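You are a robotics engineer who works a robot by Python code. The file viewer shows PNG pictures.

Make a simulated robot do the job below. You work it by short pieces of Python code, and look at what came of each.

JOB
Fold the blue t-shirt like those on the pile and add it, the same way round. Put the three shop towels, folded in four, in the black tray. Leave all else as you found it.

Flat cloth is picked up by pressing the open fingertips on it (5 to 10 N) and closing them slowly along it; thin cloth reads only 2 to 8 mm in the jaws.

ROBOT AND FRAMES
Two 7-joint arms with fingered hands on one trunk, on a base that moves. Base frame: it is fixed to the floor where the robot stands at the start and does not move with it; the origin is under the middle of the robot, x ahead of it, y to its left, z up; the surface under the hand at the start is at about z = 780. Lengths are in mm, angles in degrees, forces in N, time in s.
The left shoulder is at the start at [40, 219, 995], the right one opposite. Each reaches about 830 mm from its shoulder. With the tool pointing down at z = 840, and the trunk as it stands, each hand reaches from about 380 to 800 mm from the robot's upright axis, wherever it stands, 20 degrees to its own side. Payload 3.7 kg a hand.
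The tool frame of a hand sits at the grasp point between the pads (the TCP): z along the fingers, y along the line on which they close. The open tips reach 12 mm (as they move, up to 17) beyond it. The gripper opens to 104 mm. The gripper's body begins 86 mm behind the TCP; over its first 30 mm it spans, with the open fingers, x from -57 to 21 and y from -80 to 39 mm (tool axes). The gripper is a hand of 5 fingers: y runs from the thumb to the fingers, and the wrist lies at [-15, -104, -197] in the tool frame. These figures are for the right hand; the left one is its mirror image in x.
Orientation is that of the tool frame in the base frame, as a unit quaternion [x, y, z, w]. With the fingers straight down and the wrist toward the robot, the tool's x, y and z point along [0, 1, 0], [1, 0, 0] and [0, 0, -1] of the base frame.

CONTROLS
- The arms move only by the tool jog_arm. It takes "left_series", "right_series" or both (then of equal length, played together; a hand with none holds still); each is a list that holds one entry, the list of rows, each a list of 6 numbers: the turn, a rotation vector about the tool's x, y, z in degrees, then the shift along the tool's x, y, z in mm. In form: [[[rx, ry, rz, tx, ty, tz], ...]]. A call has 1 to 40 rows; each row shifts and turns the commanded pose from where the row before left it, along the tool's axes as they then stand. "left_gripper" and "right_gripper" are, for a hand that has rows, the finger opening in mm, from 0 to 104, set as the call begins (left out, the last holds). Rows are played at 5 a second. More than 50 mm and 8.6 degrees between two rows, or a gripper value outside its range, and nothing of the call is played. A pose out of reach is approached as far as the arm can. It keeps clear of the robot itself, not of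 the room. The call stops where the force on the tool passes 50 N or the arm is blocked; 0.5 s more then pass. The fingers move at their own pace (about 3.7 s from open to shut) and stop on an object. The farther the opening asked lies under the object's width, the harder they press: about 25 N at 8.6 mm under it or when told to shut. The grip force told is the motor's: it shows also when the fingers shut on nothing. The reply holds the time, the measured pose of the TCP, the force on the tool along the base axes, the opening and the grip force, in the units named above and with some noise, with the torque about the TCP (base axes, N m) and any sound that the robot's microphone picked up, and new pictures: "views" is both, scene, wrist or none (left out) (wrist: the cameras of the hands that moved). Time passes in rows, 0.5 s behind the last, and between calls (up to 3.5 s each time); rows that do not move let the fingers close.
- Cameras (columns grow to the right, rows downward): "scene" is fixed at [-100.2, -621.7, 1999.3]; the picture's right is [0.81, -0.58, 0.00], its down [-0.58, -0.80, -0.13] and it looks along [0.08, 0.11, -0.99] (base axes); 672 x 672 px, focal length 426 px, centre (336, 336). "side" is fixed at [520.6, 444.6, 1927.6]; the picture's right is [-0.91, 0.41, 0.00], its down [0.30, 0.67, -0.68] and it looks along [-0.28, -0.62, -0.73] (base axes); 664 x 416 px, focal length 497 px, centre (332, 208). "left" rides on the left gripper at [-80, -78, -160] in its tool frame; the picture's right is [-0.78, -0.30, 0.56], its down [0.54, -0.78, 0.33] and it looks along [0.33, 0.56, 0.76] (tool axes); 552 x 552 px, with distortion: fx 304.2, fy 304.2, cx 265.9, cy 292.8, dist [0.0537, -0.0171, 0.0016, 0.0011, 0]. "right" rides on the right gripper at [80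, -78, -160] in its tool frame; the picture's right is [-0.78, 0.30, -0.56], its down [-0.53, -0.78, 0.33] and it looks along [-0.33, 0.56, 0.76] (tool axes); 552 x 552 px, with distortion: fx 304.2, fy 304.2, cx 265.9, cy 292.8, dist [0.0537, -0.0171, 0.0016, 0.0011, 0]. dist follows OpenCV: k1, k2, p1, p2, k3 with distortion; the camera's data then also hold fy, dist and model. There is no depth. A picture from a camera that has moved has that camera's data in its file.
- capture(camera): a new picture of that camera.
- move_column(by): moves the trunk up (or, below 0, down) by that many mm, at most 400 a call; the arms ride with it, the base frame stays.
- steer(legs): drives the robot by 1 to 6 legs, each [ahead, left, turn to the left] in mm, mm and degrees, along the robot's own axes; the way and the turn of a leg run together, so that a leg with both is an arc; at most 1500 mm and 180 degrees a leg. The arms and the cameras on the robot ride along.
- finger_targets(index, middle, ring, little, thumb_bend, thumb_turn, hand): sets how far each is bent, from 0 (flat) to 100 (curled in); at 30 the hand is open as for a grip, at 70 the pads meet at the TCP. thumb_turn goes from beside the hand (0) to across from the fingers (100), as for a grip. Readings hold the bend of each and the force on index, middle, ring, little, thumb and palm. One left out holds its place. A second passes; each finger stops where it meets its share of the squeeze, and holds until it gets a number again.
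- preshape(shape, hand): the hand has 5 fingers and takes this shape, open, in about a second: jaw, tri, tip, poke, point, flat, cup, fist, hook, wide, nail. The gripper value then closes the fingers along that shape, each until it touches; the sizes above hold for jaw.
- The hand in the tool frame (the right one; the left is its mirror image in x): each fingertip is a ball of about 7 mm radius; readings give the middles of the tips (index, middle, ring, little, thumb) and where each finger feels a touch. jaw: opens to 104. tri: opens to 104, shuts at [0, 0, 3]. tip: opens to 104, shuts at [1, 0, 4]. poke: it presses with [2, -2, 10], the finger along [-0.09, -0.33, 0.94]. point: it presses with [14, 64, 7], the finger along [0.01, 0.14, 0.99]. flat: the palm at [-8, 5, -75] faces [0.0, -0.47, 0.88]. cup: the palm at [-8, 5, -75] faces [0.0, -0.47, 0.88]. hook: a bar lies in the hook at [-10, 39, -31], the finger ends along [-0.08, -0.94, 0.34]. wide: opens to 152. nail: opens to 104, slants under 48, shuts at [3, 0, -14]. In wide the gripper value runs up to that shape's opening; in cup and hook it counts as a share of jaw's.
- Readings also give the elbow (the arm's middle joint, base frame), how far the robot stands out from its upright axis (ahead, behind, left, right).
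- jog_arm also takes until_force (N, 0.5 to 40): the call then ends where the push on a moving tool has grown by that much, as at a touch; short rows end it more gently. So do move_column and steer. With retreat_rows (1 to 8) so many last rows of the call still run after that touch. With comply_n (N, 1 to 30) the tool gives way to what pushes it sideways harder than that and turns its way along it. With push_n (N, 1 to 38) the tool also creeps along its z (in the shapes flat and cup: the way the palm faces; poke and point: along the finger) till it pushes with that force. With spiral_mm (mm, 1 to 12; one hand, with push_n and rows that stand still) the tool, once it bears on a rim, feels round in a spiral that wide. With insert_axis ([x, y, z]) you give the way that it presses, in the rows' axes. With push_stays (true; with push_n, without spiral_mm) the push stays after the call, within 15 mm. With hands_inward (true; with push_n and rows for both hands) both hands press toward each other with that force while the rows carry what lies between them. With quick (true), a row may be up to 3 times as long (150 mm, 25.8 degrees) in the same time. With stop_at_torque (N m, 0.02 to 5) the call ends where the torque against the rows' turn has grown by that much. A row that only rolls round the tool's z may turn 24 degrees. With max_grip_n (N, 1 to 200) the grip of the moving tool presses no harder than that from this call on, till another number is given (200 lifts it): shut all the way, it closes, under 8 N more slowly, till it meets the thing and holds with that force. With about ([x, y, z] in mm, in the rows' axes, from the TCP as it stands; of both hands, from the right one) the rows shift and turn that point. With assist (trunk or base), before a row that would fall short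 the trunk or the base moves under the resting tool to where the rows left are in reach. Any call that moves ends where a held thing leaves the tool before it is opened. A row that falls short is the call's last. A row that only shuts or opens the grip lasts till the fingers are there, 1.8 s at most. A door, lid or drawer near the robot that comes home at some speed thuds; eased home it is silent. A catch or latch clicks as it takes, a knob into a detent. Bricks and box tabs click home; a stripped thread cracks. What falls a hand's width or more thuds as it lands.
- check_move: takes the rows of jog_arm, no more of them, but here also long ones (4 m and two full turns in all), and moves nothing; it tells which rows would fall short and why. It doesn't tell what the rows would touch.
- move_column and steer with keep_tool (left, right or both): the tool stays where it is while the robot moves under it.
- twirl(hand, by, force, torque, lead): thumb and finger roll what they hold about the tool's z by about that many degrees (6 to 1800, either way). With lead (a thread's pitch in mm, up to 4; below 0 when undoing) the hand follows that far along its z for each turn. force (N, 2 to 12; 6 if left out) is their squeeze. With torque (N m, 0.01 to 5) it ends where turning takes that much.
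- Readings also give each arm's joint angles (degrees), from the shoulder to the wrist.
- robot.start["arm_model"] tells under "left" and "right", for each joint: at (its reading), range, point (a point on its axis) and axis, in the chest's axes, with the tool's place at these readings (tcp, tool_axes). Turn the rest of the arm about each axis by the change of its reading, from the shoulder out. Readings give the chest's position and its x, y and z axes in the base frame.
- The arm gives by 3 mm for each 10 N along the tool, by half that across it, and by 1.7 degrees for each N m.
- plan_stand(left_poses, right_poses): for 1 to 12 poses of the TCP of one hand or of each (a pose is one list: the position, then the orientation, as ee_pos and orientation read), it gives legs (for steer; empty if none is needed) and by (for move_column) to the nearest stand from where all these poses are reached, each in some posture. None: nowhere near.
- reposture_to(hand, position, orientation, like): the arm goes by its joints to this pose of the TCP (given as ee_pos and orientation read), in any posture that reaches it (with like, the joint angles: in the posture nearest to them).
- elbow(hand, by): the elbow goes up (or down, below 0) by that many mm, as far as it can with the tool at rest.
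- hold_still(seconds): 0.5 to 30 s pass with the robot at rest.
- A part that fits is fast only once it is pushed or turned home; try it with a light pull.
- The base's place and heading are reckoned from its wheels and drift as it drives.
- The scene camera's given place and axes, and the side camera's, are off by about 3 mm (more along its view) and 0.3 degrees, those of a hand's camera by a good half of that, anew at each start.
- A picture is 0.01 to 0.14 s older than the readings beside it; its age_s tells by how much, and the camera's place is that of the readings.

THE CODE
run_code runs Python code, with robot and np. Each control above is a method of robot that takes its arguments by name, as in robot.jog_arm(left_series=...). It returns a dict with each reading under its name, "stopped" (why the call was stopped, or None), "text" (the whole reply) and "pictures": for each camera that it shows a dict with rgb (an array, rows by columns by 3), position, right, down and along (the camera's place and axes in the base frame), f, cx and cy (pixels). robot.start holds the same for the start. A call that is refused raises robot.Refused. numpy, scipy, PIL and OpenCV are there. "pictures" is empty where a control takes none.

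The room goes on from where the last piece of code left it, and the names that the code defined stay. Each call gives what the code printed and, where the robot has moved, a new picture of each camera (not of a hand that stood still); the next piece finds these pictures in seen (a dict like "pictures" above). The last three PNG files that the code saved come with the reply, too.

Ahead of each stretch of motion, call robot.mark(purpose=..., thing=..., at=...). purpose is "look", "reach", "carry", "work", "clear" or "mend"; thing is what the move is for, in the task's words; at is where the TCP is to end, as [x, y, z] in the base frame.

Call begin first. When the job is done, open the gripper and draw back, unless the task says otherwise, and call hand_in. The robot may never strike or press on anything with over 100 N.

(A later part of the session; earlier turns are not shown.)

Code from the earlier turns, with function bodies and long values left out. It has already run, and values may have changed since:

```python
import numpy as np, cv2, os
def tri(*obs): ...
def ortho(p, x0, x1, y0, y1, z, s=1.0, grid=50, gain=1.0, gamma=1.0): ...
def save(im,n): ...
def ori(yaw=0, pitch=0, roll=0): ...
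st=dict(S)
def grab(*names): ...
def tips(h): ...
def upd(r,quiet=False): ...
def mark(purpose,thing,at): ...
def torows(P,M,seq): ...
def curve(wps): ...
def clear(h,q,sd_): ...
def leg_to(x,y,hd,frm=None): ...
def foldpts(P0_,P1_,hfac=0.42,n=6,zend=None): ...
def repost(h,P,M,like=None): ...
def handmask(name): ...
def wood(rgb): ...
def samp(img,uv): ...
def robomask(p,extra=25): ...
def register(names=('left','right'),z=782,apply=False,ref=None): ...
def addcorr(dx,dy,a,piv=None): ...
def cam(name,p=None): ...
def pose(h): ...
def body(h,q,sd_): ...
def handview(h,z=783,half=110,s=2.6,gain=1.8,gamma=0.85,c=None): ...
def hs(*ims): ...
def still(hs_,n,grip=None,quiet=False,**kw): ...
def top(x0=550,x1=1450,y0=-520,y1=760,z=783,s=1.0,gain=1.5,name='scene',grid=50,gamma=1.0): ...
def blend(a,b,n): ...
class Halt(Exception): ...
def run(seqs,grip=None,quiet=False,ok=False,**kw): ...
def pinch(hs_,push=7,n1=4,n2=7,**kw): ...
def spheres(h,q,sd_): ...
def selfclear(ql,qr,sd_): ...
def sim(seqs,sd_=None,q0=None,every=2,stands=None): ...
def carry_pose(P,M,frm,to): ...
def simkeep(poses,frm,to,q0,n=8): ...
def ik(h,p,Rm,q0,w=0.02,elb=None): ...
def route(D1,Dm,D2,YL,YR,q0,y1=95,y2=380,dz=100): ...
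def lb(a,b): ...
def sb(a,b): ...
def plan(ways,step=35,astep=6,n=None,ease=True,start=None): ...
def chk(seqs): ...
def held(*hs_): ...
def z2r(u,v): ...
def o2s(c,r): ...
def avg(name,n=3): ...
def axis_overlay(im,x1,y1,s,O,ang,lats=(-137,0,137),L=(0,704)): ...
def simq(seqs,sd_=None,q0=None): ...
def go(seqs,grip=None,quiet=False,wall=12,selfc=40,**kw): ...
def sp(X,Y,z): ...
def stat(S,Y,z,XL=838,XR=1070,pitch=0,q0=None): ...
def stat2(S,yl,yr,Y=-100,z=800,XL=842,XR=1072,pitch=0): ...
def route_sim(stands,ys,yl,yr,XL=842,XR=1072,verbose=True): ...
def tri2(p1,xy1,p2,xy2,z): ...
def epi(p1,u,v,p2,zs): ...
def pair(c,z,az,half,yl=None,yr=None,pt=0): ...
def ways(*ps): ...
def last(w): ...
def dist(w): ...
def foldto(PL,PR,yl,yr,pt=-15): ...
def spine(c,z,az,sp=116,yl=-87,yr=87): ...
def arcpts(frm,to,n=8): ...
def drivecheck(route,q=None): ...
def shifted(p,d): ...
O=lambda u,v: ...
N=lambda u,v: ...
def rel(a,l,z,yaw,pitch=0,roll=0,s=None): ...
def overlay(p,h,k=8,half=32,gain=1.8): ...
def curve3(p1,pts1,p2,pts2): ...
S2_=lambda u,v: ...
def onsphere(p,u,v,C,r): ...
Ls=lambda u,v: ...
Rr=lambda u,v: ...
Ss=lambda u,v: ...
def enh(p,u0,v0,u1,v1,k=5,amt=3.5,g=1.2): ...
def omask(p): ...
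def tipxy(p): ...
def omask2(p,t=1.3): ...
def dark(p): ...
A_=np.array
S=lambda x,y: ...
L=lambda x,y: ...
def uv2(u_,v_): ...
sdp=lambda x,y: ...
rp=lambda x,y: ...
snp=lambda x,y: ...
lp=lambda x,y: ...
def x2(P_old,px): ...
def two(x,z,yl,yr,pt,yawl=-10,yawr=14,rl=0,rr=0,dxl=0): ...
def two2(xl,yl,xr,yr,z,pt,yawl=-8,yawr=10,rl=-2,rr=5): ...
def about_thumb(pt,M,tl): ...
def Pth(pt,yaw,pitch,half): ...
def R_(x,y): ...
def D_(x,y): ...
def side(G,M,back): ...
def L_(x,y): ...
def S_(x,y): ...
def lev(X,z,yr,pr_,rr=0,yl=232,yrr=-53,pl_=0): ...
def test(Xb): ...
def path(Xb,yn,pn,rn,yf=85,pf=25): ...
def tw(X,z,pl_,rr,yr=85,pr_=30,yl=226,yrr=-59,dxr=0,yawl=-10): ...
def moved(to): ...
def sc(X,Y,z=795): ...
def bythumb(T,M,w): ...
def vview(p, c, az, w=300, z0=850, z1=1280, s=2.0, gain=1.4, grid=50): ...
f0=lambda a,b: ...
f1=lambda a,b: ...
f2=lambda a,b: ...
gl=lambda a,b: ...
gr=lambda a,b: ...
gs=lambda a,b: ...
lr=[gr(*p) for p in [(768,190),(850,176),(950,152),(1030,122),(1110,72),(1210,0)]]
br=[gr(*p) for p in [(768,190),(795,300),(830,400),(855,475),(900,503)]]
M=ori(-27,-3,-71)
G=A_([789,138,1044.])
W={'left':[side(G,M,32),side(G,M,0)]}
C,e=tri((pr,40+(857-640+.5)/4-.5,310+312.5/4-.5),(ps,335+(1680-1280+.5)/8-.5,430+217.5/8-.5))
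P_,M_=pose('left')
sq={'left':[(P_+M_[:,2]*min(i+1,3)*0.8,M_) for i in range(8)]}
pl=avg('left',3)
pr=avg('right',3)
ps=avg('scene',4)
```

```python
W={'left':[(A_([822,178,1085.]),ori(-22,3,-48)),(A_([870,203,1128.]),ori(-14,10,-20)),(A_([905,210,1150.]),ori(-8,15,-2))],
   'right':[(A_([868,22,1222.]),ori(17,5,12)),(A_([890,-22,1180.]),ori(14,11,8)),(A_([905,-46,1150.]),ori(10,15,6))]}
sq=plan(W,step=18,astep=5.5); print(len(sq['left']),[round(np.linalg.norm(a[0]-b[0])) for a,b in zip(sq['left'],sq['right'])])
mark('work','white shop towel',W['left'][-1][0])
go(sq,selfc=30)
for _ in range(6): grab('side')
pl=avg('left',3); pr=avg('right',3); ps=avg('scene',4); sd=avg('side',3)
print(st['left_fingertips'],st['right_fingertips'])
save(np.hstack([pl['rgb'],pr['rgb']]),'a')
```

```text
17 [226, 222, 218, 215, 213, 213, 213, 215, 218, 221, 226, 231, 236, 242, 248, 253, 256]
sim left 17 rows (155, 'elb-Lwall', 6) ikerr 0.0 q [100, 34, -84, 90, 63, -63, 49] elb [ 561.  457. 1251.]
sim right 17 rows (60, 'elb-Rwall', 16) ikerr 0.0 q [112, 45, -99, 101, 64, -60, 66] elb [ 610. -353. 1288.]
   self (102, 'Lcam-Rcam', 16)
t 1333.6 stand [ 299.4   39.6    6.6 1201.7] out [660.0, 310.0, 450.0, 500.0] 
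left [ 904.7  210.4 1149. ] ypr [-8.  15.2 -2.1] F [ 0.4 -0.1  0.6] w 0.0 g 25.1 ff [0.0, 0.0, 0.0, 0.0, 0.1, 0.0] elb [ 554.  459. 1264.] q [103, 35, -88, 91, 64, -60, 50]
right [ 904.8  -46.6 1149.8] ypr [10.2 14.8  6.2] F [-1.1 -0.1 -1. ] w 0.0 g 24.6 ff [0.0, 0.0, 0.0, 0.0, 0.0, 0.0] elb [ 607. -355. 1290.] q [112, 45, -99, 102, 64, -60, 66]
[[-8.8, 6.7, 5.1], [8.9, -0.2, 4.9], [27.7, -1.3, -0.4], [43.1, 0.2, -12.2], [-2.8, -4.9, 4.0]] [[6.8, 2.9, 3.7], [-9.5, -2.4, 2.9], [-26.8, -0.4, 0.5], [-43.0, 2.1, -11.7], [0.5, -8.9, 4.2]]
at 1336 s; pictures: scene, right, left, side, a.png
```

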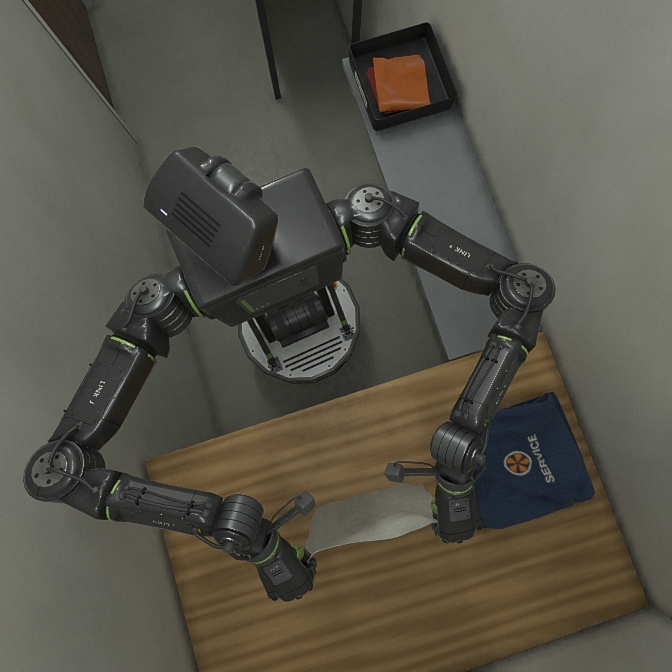

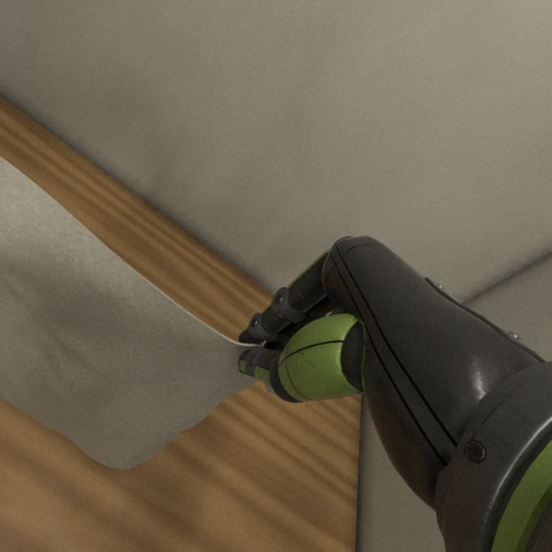

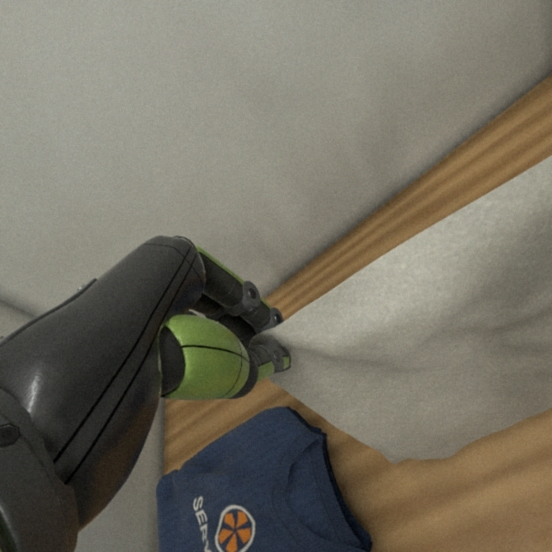

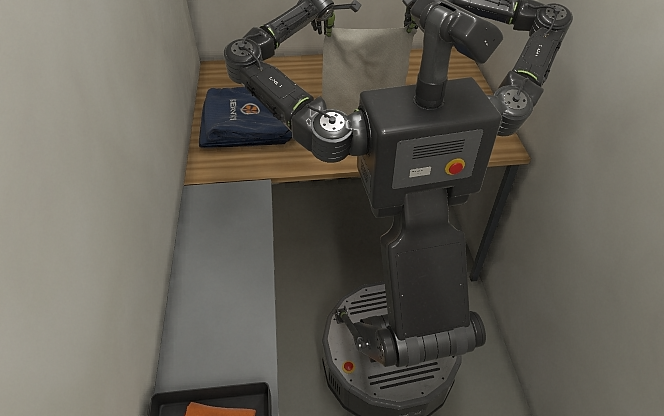

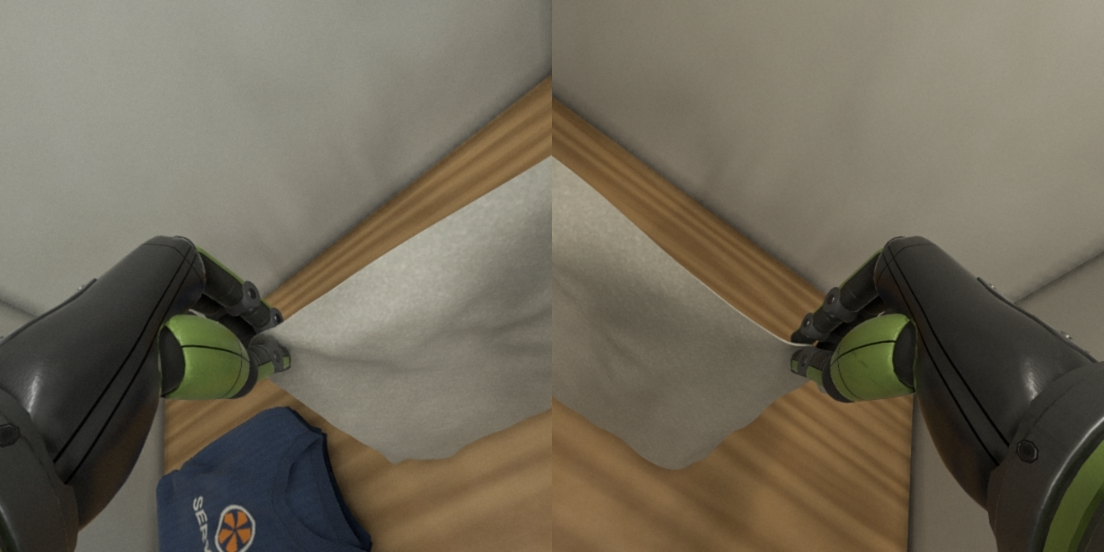

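```python
pl=avg('left',3); pr=avg('right',3); ps=avg('scene',6); sd=avg('side',6)
save(np.hstack([vview(p,(905,82),0,400,780,1200,1.2,1.4) for p in (sd,pl,pr,ps)]),'a')
save(enh(ps,285,465,455,575,6),'b')
```

```text
at 1336 s; pictures: a.png, b.png
```

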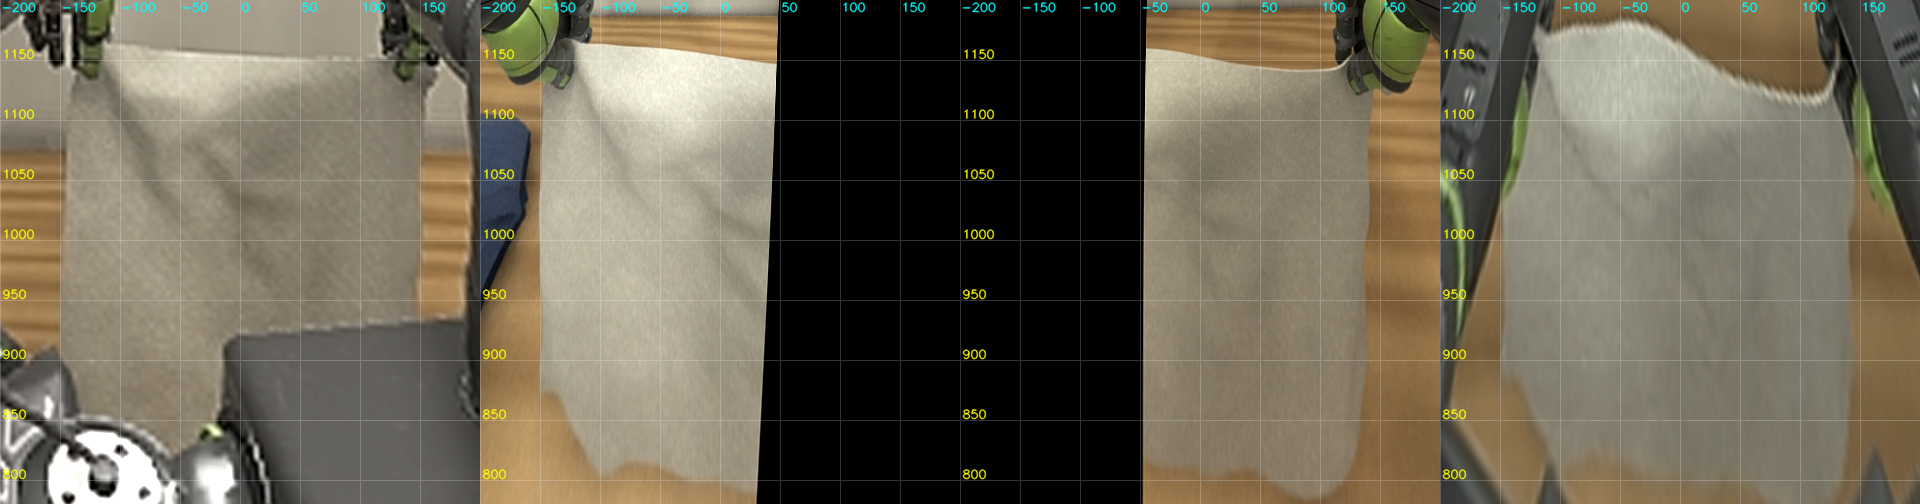

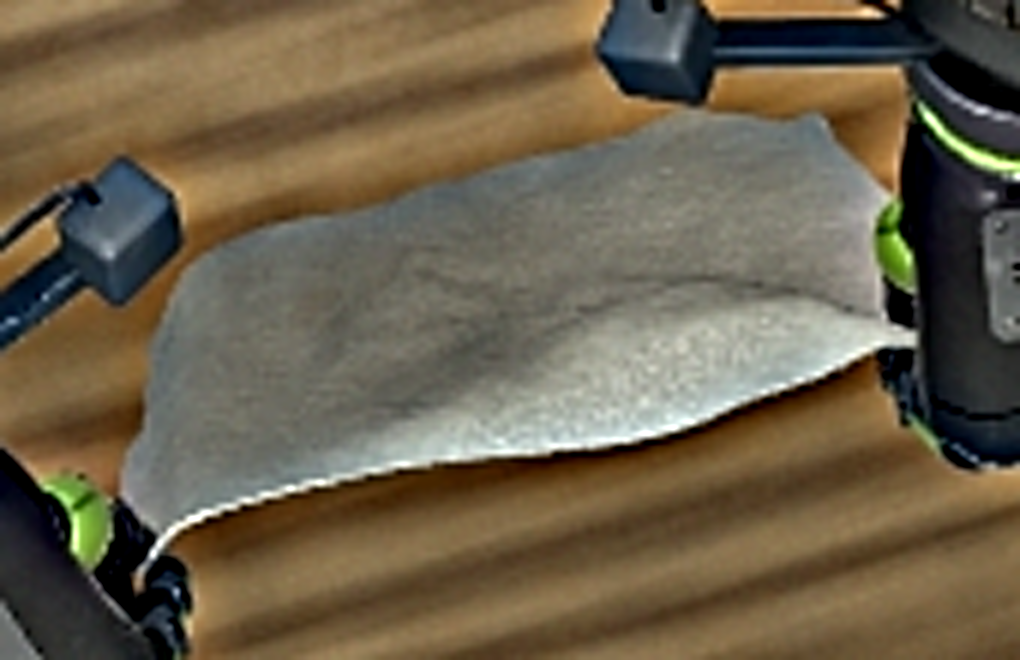

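```python
save(np.hstack([enh(pl,330,400,530,500,4),enh(pr,20,390,220,490,4)]),'a')
gs=lambda a,b:(285+(a+.5)/6-.5,465+(b+.5)/6-.5)
print('BL',tri((pl,393,462),(ps,*gs(822,115))))
print('knee',tri((pl,450,458),(ps,*gs(690,112))))
bs=[gs(*p) for p in [(822,115),(790,122),(740,115),(690,112),(640,130),(560,155),(450,185),(360,210),(290,220),(230,238),(190,262),(165,320),(148,400)]]
for P,e in curve3(pr,[(10,404),(40,423),(70,438),(95,460),(120,470),(145,461),(170,440),(200,422)],ps,bs): print('r',P,e)
```

```text
BL (array([916.6, 237.5, 845.8]), [0.7, 0.7])
knee (array([907. , 183.7, 799.6]), [3.5, 3.5])
r [936.5 145.9 687.4] 0.0
r [930.3  90.8 703.9] 0.0
r [ 822.8    9.3 1127.4] 0.0
r [855.4  -6.1 985.5] 0.0
r [867.6 -30.4 948.1] 0.0
r [889.5 -48.5 928.7] 0.2
r [ 882.9  -45.8 1022. ] 0.0
r [ 865.8  -39.5 1113.2] 5.2
at 1336 s; pictures: a.png
```

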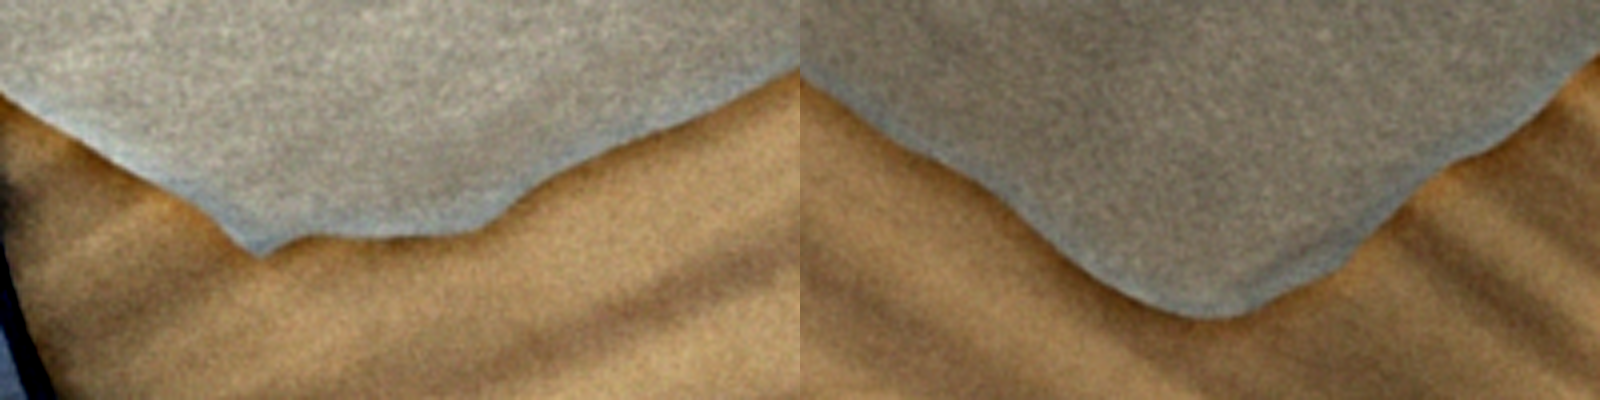

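```python
YL,YR=218,-46
def wp(X,z,pt,yawl=-8,yawr=10,rl=-2,rr=5,yl=None,yr=None,dxr=0): return {'left':(A_([X,YL if yl is None else yl,z],float),ori(yawl,pt,rl)),'right':(A_([X+dxr,YR if yr is None else yr,z],float),ori(yawr,pt,rr))}
for yawr,rr in [(10,5),(20,0),(20,-8),(5,-5)]:
    L1=[wp(950,1128,16),wp(938,1095,17),wp(905,1068,18),wp(840,1028,18,yawr=(10+yawr)/2,rr=(5+rr)/2),wp(768,970,18,yawr=yawr,rr=rr),wp(712,916,15,yawr=yawr,rr=rr)]
    L2=[wp(770,912,2,yawr=yawr,rr=rr),wp(840,886,-10,yawr=yawr,rr=rr),wp(893,832,-18),wp(908,808,-15)]
    sq=plan(ways(*(L1+L2)),step=20,astep=5)
    print(yawr,rr,simq(sq)[1])
```

```text
10 5 sim left 37 rows (80, 'palm-table', 36) ikerr 0.0 q [73, 14, -92, 46, 76, -53, 22] elb [ 604.  353. 1109.]
sim right 37 rows (23, 'elb-Rwall', 18) ikerr 0.0 q [78, 27, -105, 64, 77, -47, 43] elb [ 661. -264. 1137.]
   self (84, 'Lcam-Rcam', 34)

20 0 sim left 37 rows (80, 'palm-table', 36) ikerr 0.0 q [73, 14, -92, 46, 76, -53, 22] elb [ 604.  353. 1109.]
sim right 37 rows (13, 'elb-Rwall', 18) ikerr 0.0 q [79, 27, -106, 64, 78, -46, 43] elb [ 661. -263. 1140.]
   self (84, 'Lcam-Rcam', 32)

20 -8 sim left 37 rows (80, 'palm-table', 36) ikerr 0.0 q [73, 14, -92, 46, 76, -53, 22] elb [ 604.  353. 1109.]
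sim right 37 rows (31, 'elb-Rwall', 16) ikerr 0.0 q [77, 27, -103, 64, 76, -48, 42] elb [ 660. -265. 1133.]
   self (70, 'Lcam-Rcam', 30)

5 -5 sim left 37 rows (80, 'palm-table', 36) ikerr 0.0 q [73, 14, -92, 46, 76, -53, 22] elb [ 604.  353. 1109.]
sim right 37 rows (48, 'elb-Rwall', 10) ikerr 0.0 q [76, 27, -102, 64, 75, -48, 42] elb [ 659. -265. 1131.]
   self (59, 'Lcam-Rcam', 28)
at 1336 s; pictures: none, as the robot has not moved
```

```python
sq=plan(ways(wp(948,1130,16,yawl=-10,yawr=5,rr=2)),step=9,astep=3); print(len(sq['left']))
mark('work','white shop towel',[948,YL,1130])
go(sq,selfc=30)
for _ in range(6): grab('side')
ps=avg('scene',4); sd=avg('side',3); pl=avg('left',2); pr=avg('right',2)
save(np.hstack([vview(p,(948,86),0,400,780,1200,1.2,1.4) for p in (sd,pl,pr,ps)]),'a')
```

```text
8
sim left 8 rows (206, 'elb-Lwall', 0) ikerr 0.0 q [100, 31, -89, 79, 66, -53, 42] elb [ 573.  442. 1249.]
sim right 8 rows (61, 'elb-Rwall', 0) ikerr 0.0 q [109, 38, -102, 93, 59, -61, 68] elb [ 631. -321. 1287.]
   self (94, 'Lcam-Rcam', 7)
t 1337.8 stand [ 299.4   39.6    6.6 1201.7] out [700.0, 310.0, 440.0, 470.0] 
left [ 948.7  218.  1130. ] ypr [-10.1  15.7  -1.8] F [ 0.4 -0.4  0.6] w 0.0 g 25.4 ff [0.0, 0.0, 0.1, 0.0, 0.1, 0.0] elb [ 570.  441. 1248.] q [99, 31, -88, 79, 66, -54, 41]
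right [ 948.6  -46.1 1130.8] ypr [ 5.1 16.1  1.7] F [-1.   0.1 -1.1] w 0.0 g 25.1 ff [0.0, 0.1, 0.1, 0.1, 0.0, 0.0] elb [ 630. -323. 1286.] q [109, 38, -101, 93, 58, -62, 68]
at 1339 s; pictures: scene, right, left, side, a.png
```

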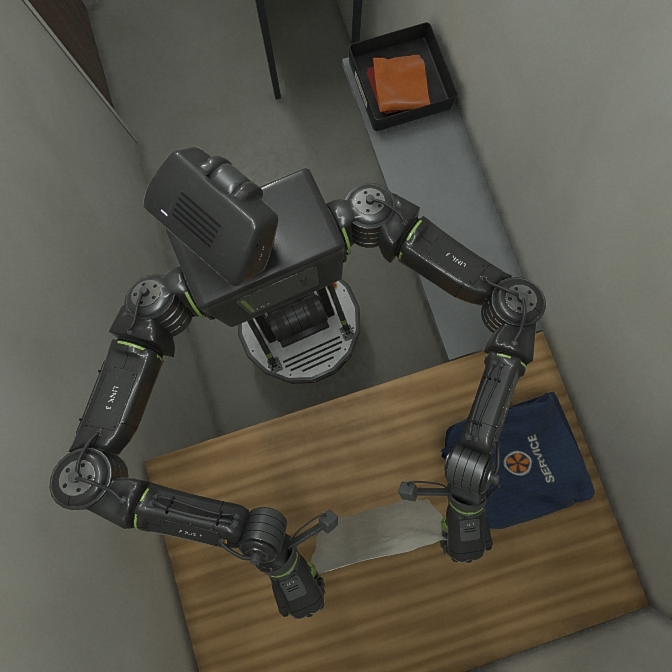

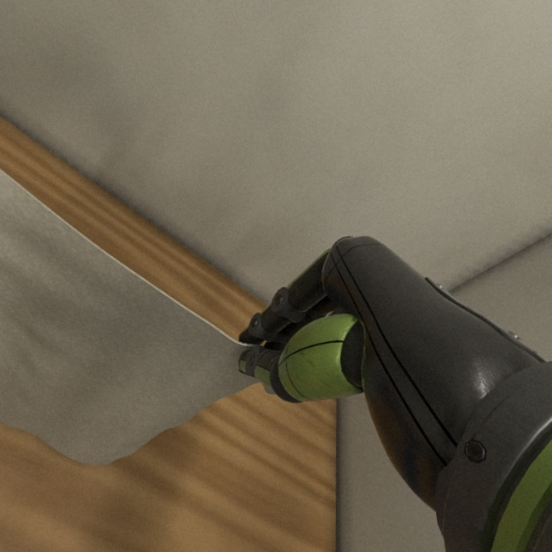

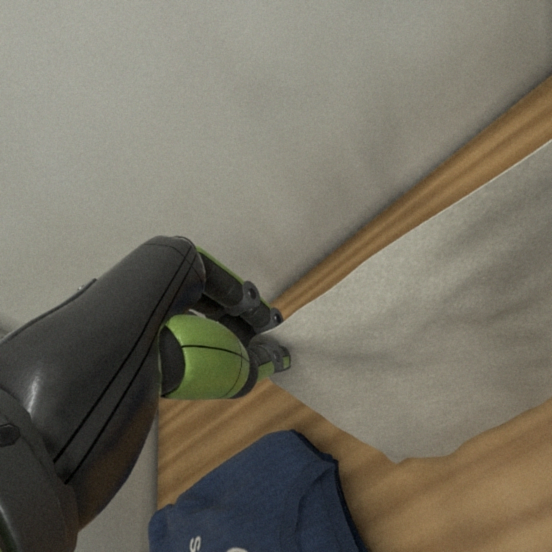

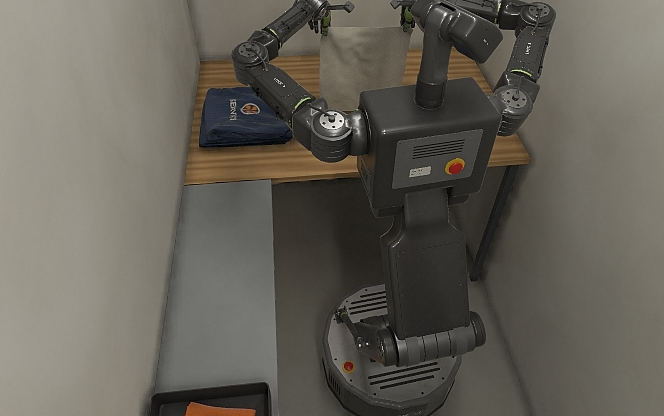

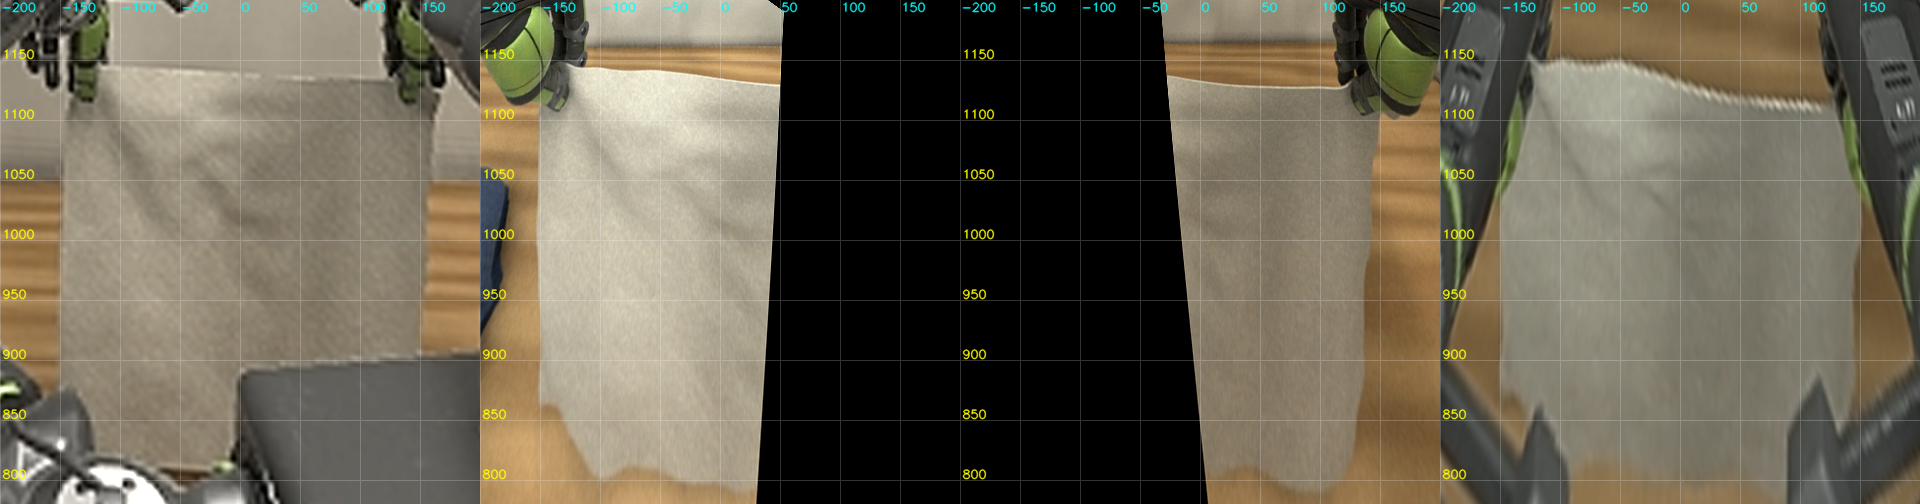

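```python
YL,YR=221,-46
def wq(X,z,pt,dz=7,**k):
    k={'yawl':-10,'yawr':5,'rr':-2,**k}; w=wp(X,z,pt,**k); w['right'][0][2]+=dz; return w
L1=[wq(940,1104,17,rr=1),wq(905,1078,18),wq(838,1037,18),wq(764,978,18,dz=6,dxr=-3),wq(702,922,15,dz=5,dxr=-4)]
sq=plan(ways(*L1),step=15,astep=5); print(len(sq['left']))
mark('work','white shop towel',L1[-1]['left'][0])
go(sq,selfc=30)
ps=avg('scene',6); pl=avg('left',2); pr=avg('right',2)
save(np.hstack([ortho(p,660,1000,-120,300,783,1.5,50,1.2) for p in (ps,pl,pr)]),'a')
```

```text
27
sim left 27 rows (125, 'elb-Lwall', 26) ikerr 0.0 q [71, 57, -97, 135, 14, -63, 82] elb [ 461.  537. 1136.]
sim right 27 rows (55, 'elb-Rwall', 16) ikerr 0.0 q [89, 39, -120, 142, 17, -94, 114] elb [ 640. -328. 1190.]
   self (74, 'Rwr-chest', 26)
t 1345.2 stand [ 299.4   39.6    6.6 1201.2] out [460.0, 320.0, 540.0, 480.0] 
left [702.  219.7 922.2] ypr [-9.6 15.2 -2.1] F [0.5 0.4 0.4] w 0.0 g 25.4 ff [0.1, 0.0, 0.0, 0.0, 0.0, 0.0] elb [ 461.  535. 1139.] q [72, 57, -98, 135, 14, -64, 83]
right [698.5 -44.9 926.5] ypr [ 4.9 15.2 -2.1] F [-0.9 -0.3 -1. ] w 0.0 g 25.4 ff [0.1, 0.0, 0.0, 0.1, 0.0, 0.0] elb [ 639. -329. 1182.] q [88, 39, -118, 142, 16, -95, 112]
at 1345 s; pictures: scene, right, left, side, a.png
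```

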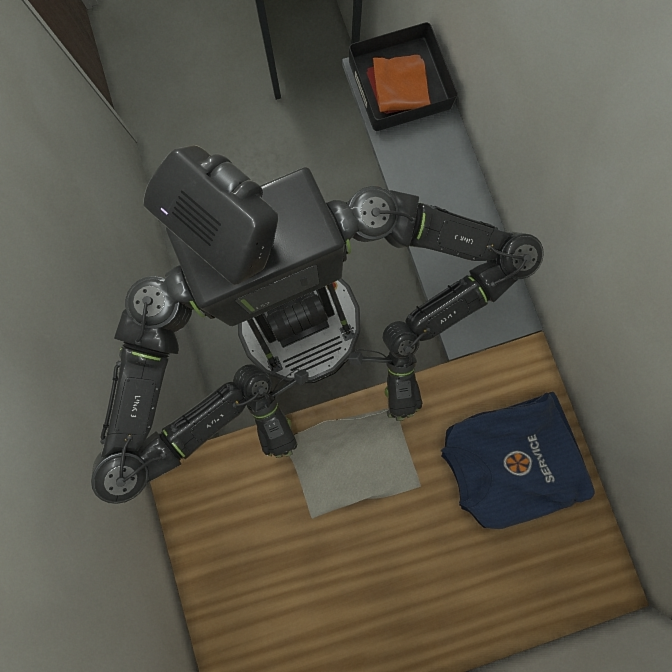

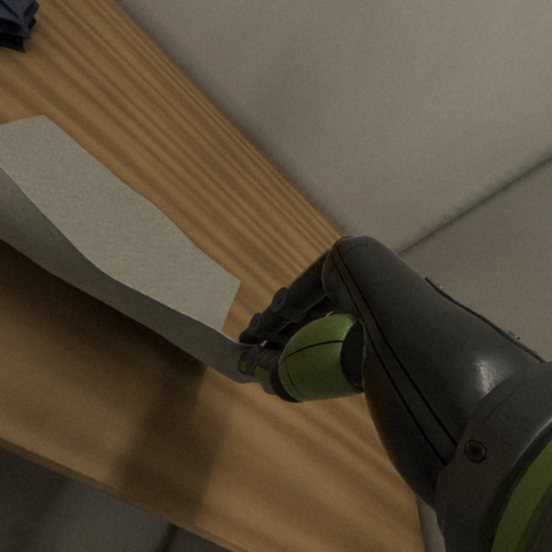

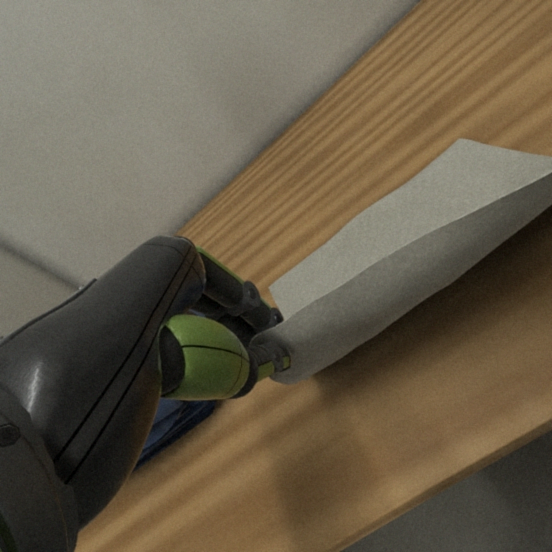

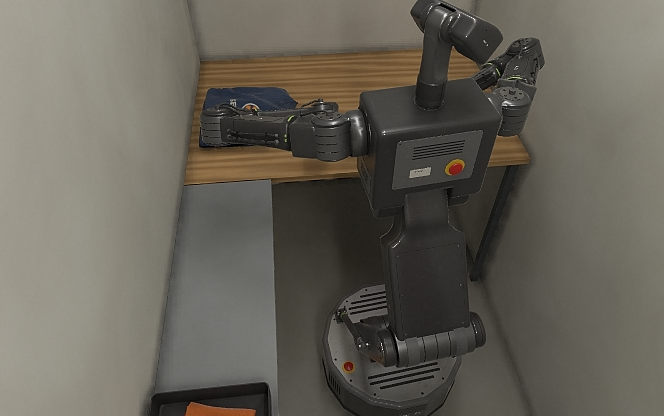

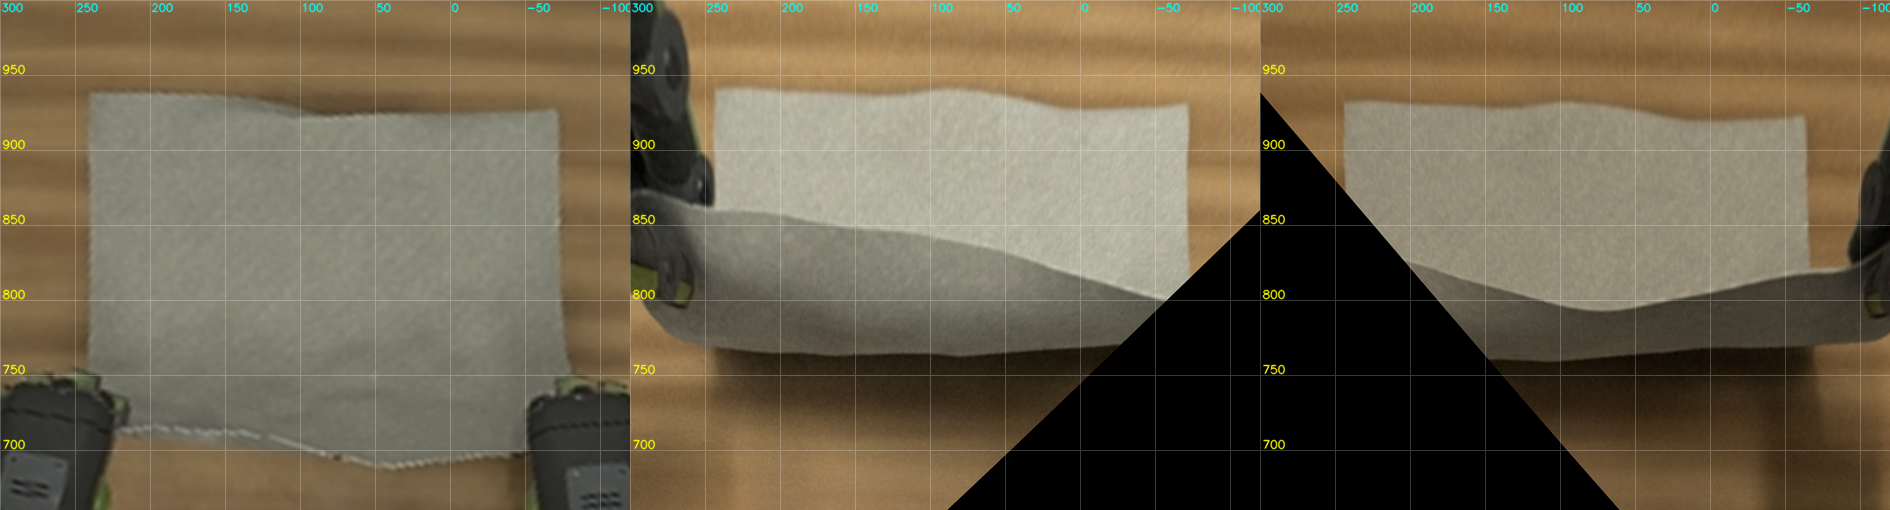

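```python
YL,YR=220,-48
L2=[wq(765,922,2,dz=4,dxr=-4),wq(835,896,-9,dz=3,dxr=-4),wq(888,848,-16,dz=2,dxr=-4,rr=2),wq(910,820,-15,dz=1,dxr=-4,rr=4)]
sq=plan(ways(*L2),step=15,astep=5); print(len(sq['left']))
mark('work','white shop towel',[919,220,806])
go(sq,selfc=30)
ps=avg('scene',6); pl=avg('left',2); pr=avg('right',2)
save(np.hstack([ortho(p,700,1000,-120,300,786,1.5,50,1.2) for p in (ps,pl,pr)]),'a')
```

```text
20
sim left 20 rows (92, 'palm-table', 19) ikerr 0.0 q [74, 14, -93, 46, 78, -53, 19] elb [ 605.  356. 1116.]
sim right 20 rows (63, 'elb-Rwall', 4) ikerr 0.0 q [80, 27, -106, 67, 74, -50, 52] elb [ 662. -267. 1149.]
   self (71, 'Lcam-Rcam', 10)
t 1350.4 stand [ 299.4   39.6    6.6 1201.6] out [700.0, 310.0, 350.0, 430.0] 
left [910.5 218.5 819.7] ypr [-10.1 -15.4  -2.4] F [ 0.2 -1.8  0.3] w 0.0 g 25.2 ff [0.1, 0.0, 0.1, 0.0, 0.0, 0.0] elb [ 604.  356. 1121.] q [75, 14, -94, 46, 80, -53, 19]
right [905.8 -48.4 820.2] ypr [  4.8 -15.3   4.2] F [-0.7  1.  -0.6] w 0.0 g 25.3 ff [0.0, 0.0, 0.0, 0.1, 0.1, 0.0] elb [ 661. -270. 1154.] q [82, 28, -108, 68, 75, -49, 53]
at 1352 s; pictures: scene, right, left, side, a.png
```

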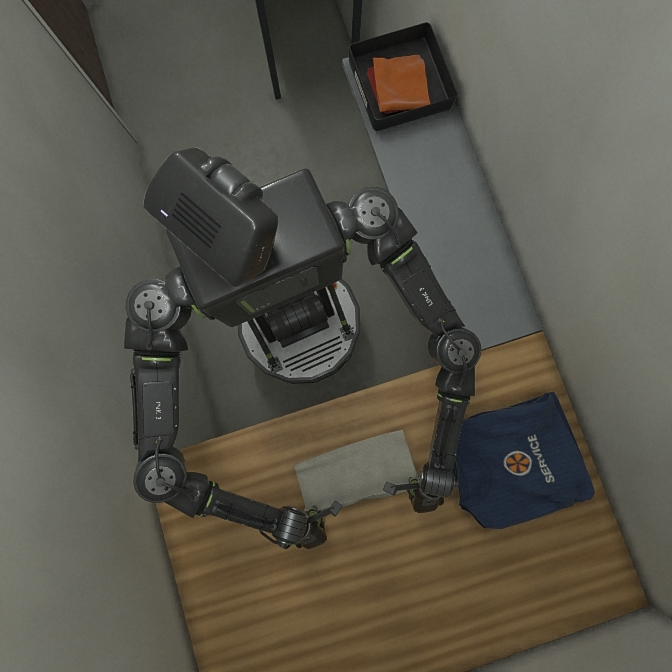

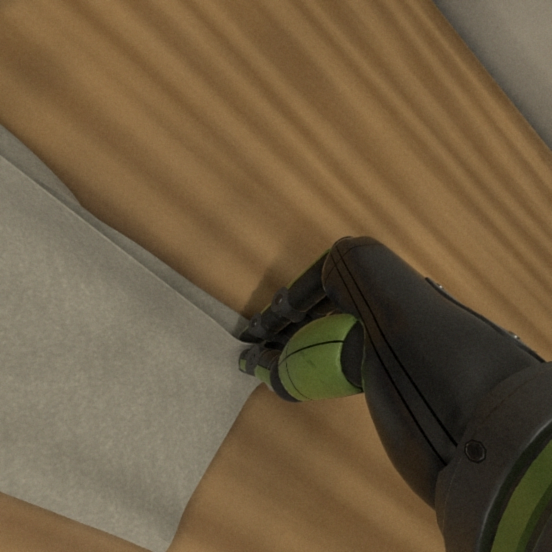

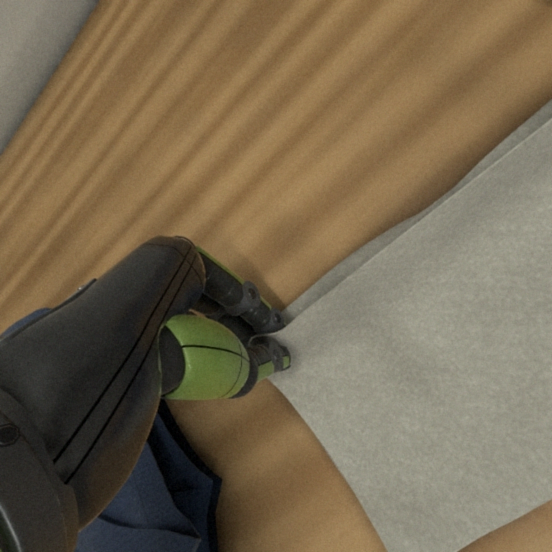

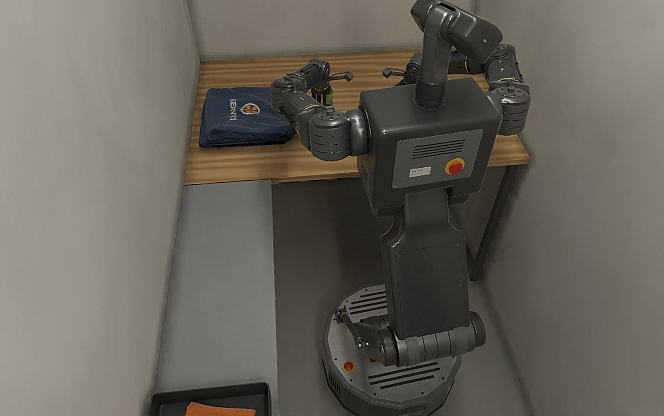

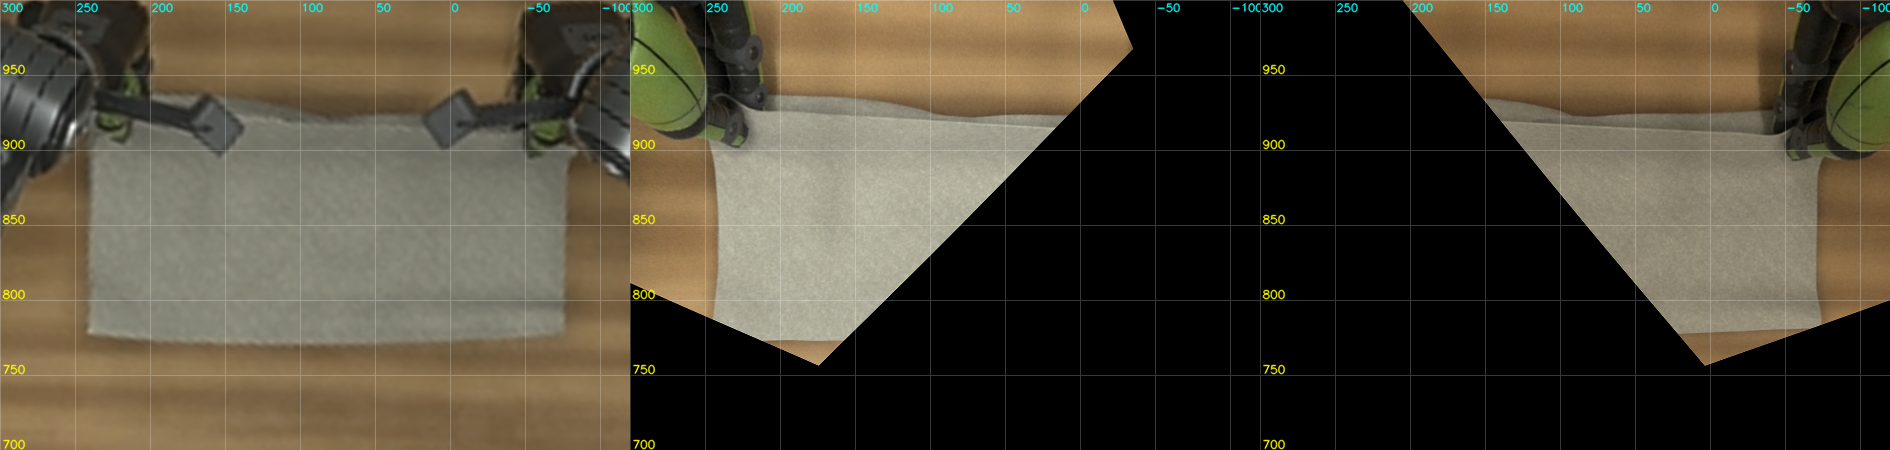

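```python
YL,YR=219,-47
sq=plan(ways(wq(917,805,-14,dz=0,dxr=-4,rr=4)),n=4)
go(sq,selfc=30)
mark('clear','white shop towel',[935,219,850])
still(['left','right'],5,grip={'left':26,'right':26})
ps=avg('scene',4); pl=avg('left',3); pr=avg('right',3)
save(np.hstack([enh(pl,180,230,400,450,3.5),enh(pr,130,230,350,450,3.5)]) if 0 else np.hstack([enh(pl,190,240,400,450,4),enh(pr,130,240,340,450,4)]),'a')
```

```text
sim left 4 rows (78, 'palm-table', 3) ikerr 0.0 q [73, 12, -94, 41, 80, -50, 17] elb [ 607.  344. 1110.]
sim right 4 rows (77, 'palm-table', 3) ikerr 0.0 q [79, 26, -108, 64, 75, -46, 51] elb [ 664. -258. 1142.]
   self (84, 'Lcam-Rcam', 2)
t 1353.0 stand [ 299.4   39.6    6.6 1201.6] out [700.0, 310.0, 340.0, 420.0] 
left [916.6 219.8 804.8] ypr [-10.2 -13.8  -1.9] F [ 0.2 -1.9  0.4] w 0.0 g 24.8 ff [0.0, 0.0, 0.0, 0.0, 0.0, 0.0] elb [ 603.  349. 1111.] q [73, 13, -94, 43, 79, -50, 18]
right [913.  -47.1 805.5] ypr [  4.8 -14.1   3.7] F [-0.7  0.6 -0.7] w 0.0 g 25.3 ff [0.1, 0.0, 0.0, 0.0, 0.0, 0.0] elb [ 662. -261. 1144.] q [80, 26, -108, 65, 74, -47, 53]
t 1355.2 stand [ 299.4   39.6    6.6 1201.6] out [710.0, 310.0, 340.0, 420.0] 
left [916.8 220.  805. ] ypr [-10.2 -13.9  -1.9] F [ 0.2 -0.6  0.6] w 27.0 g 0.1 ff [0.0, 0.0, 0.0, 0.1, 0.1, 0.1] elb [ 603.  349. 1112.] q [74, 13, -94, 43, 79, -50, 18]
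right [912.9 -47.5 805.5] ypr [  4.8 -14.1   3.7] F [-0.6 -0.4 -0.7] w 26.6 g 0.0 ff [0.0, 0.0, 0.0, 0.0, 0.1, 0.0] elb [ 662. -261. 1144.] q [80, 26, -108, 65, 74, -47, 53]
at 1355 s; pictures: scene, right, left, side, a.png
```

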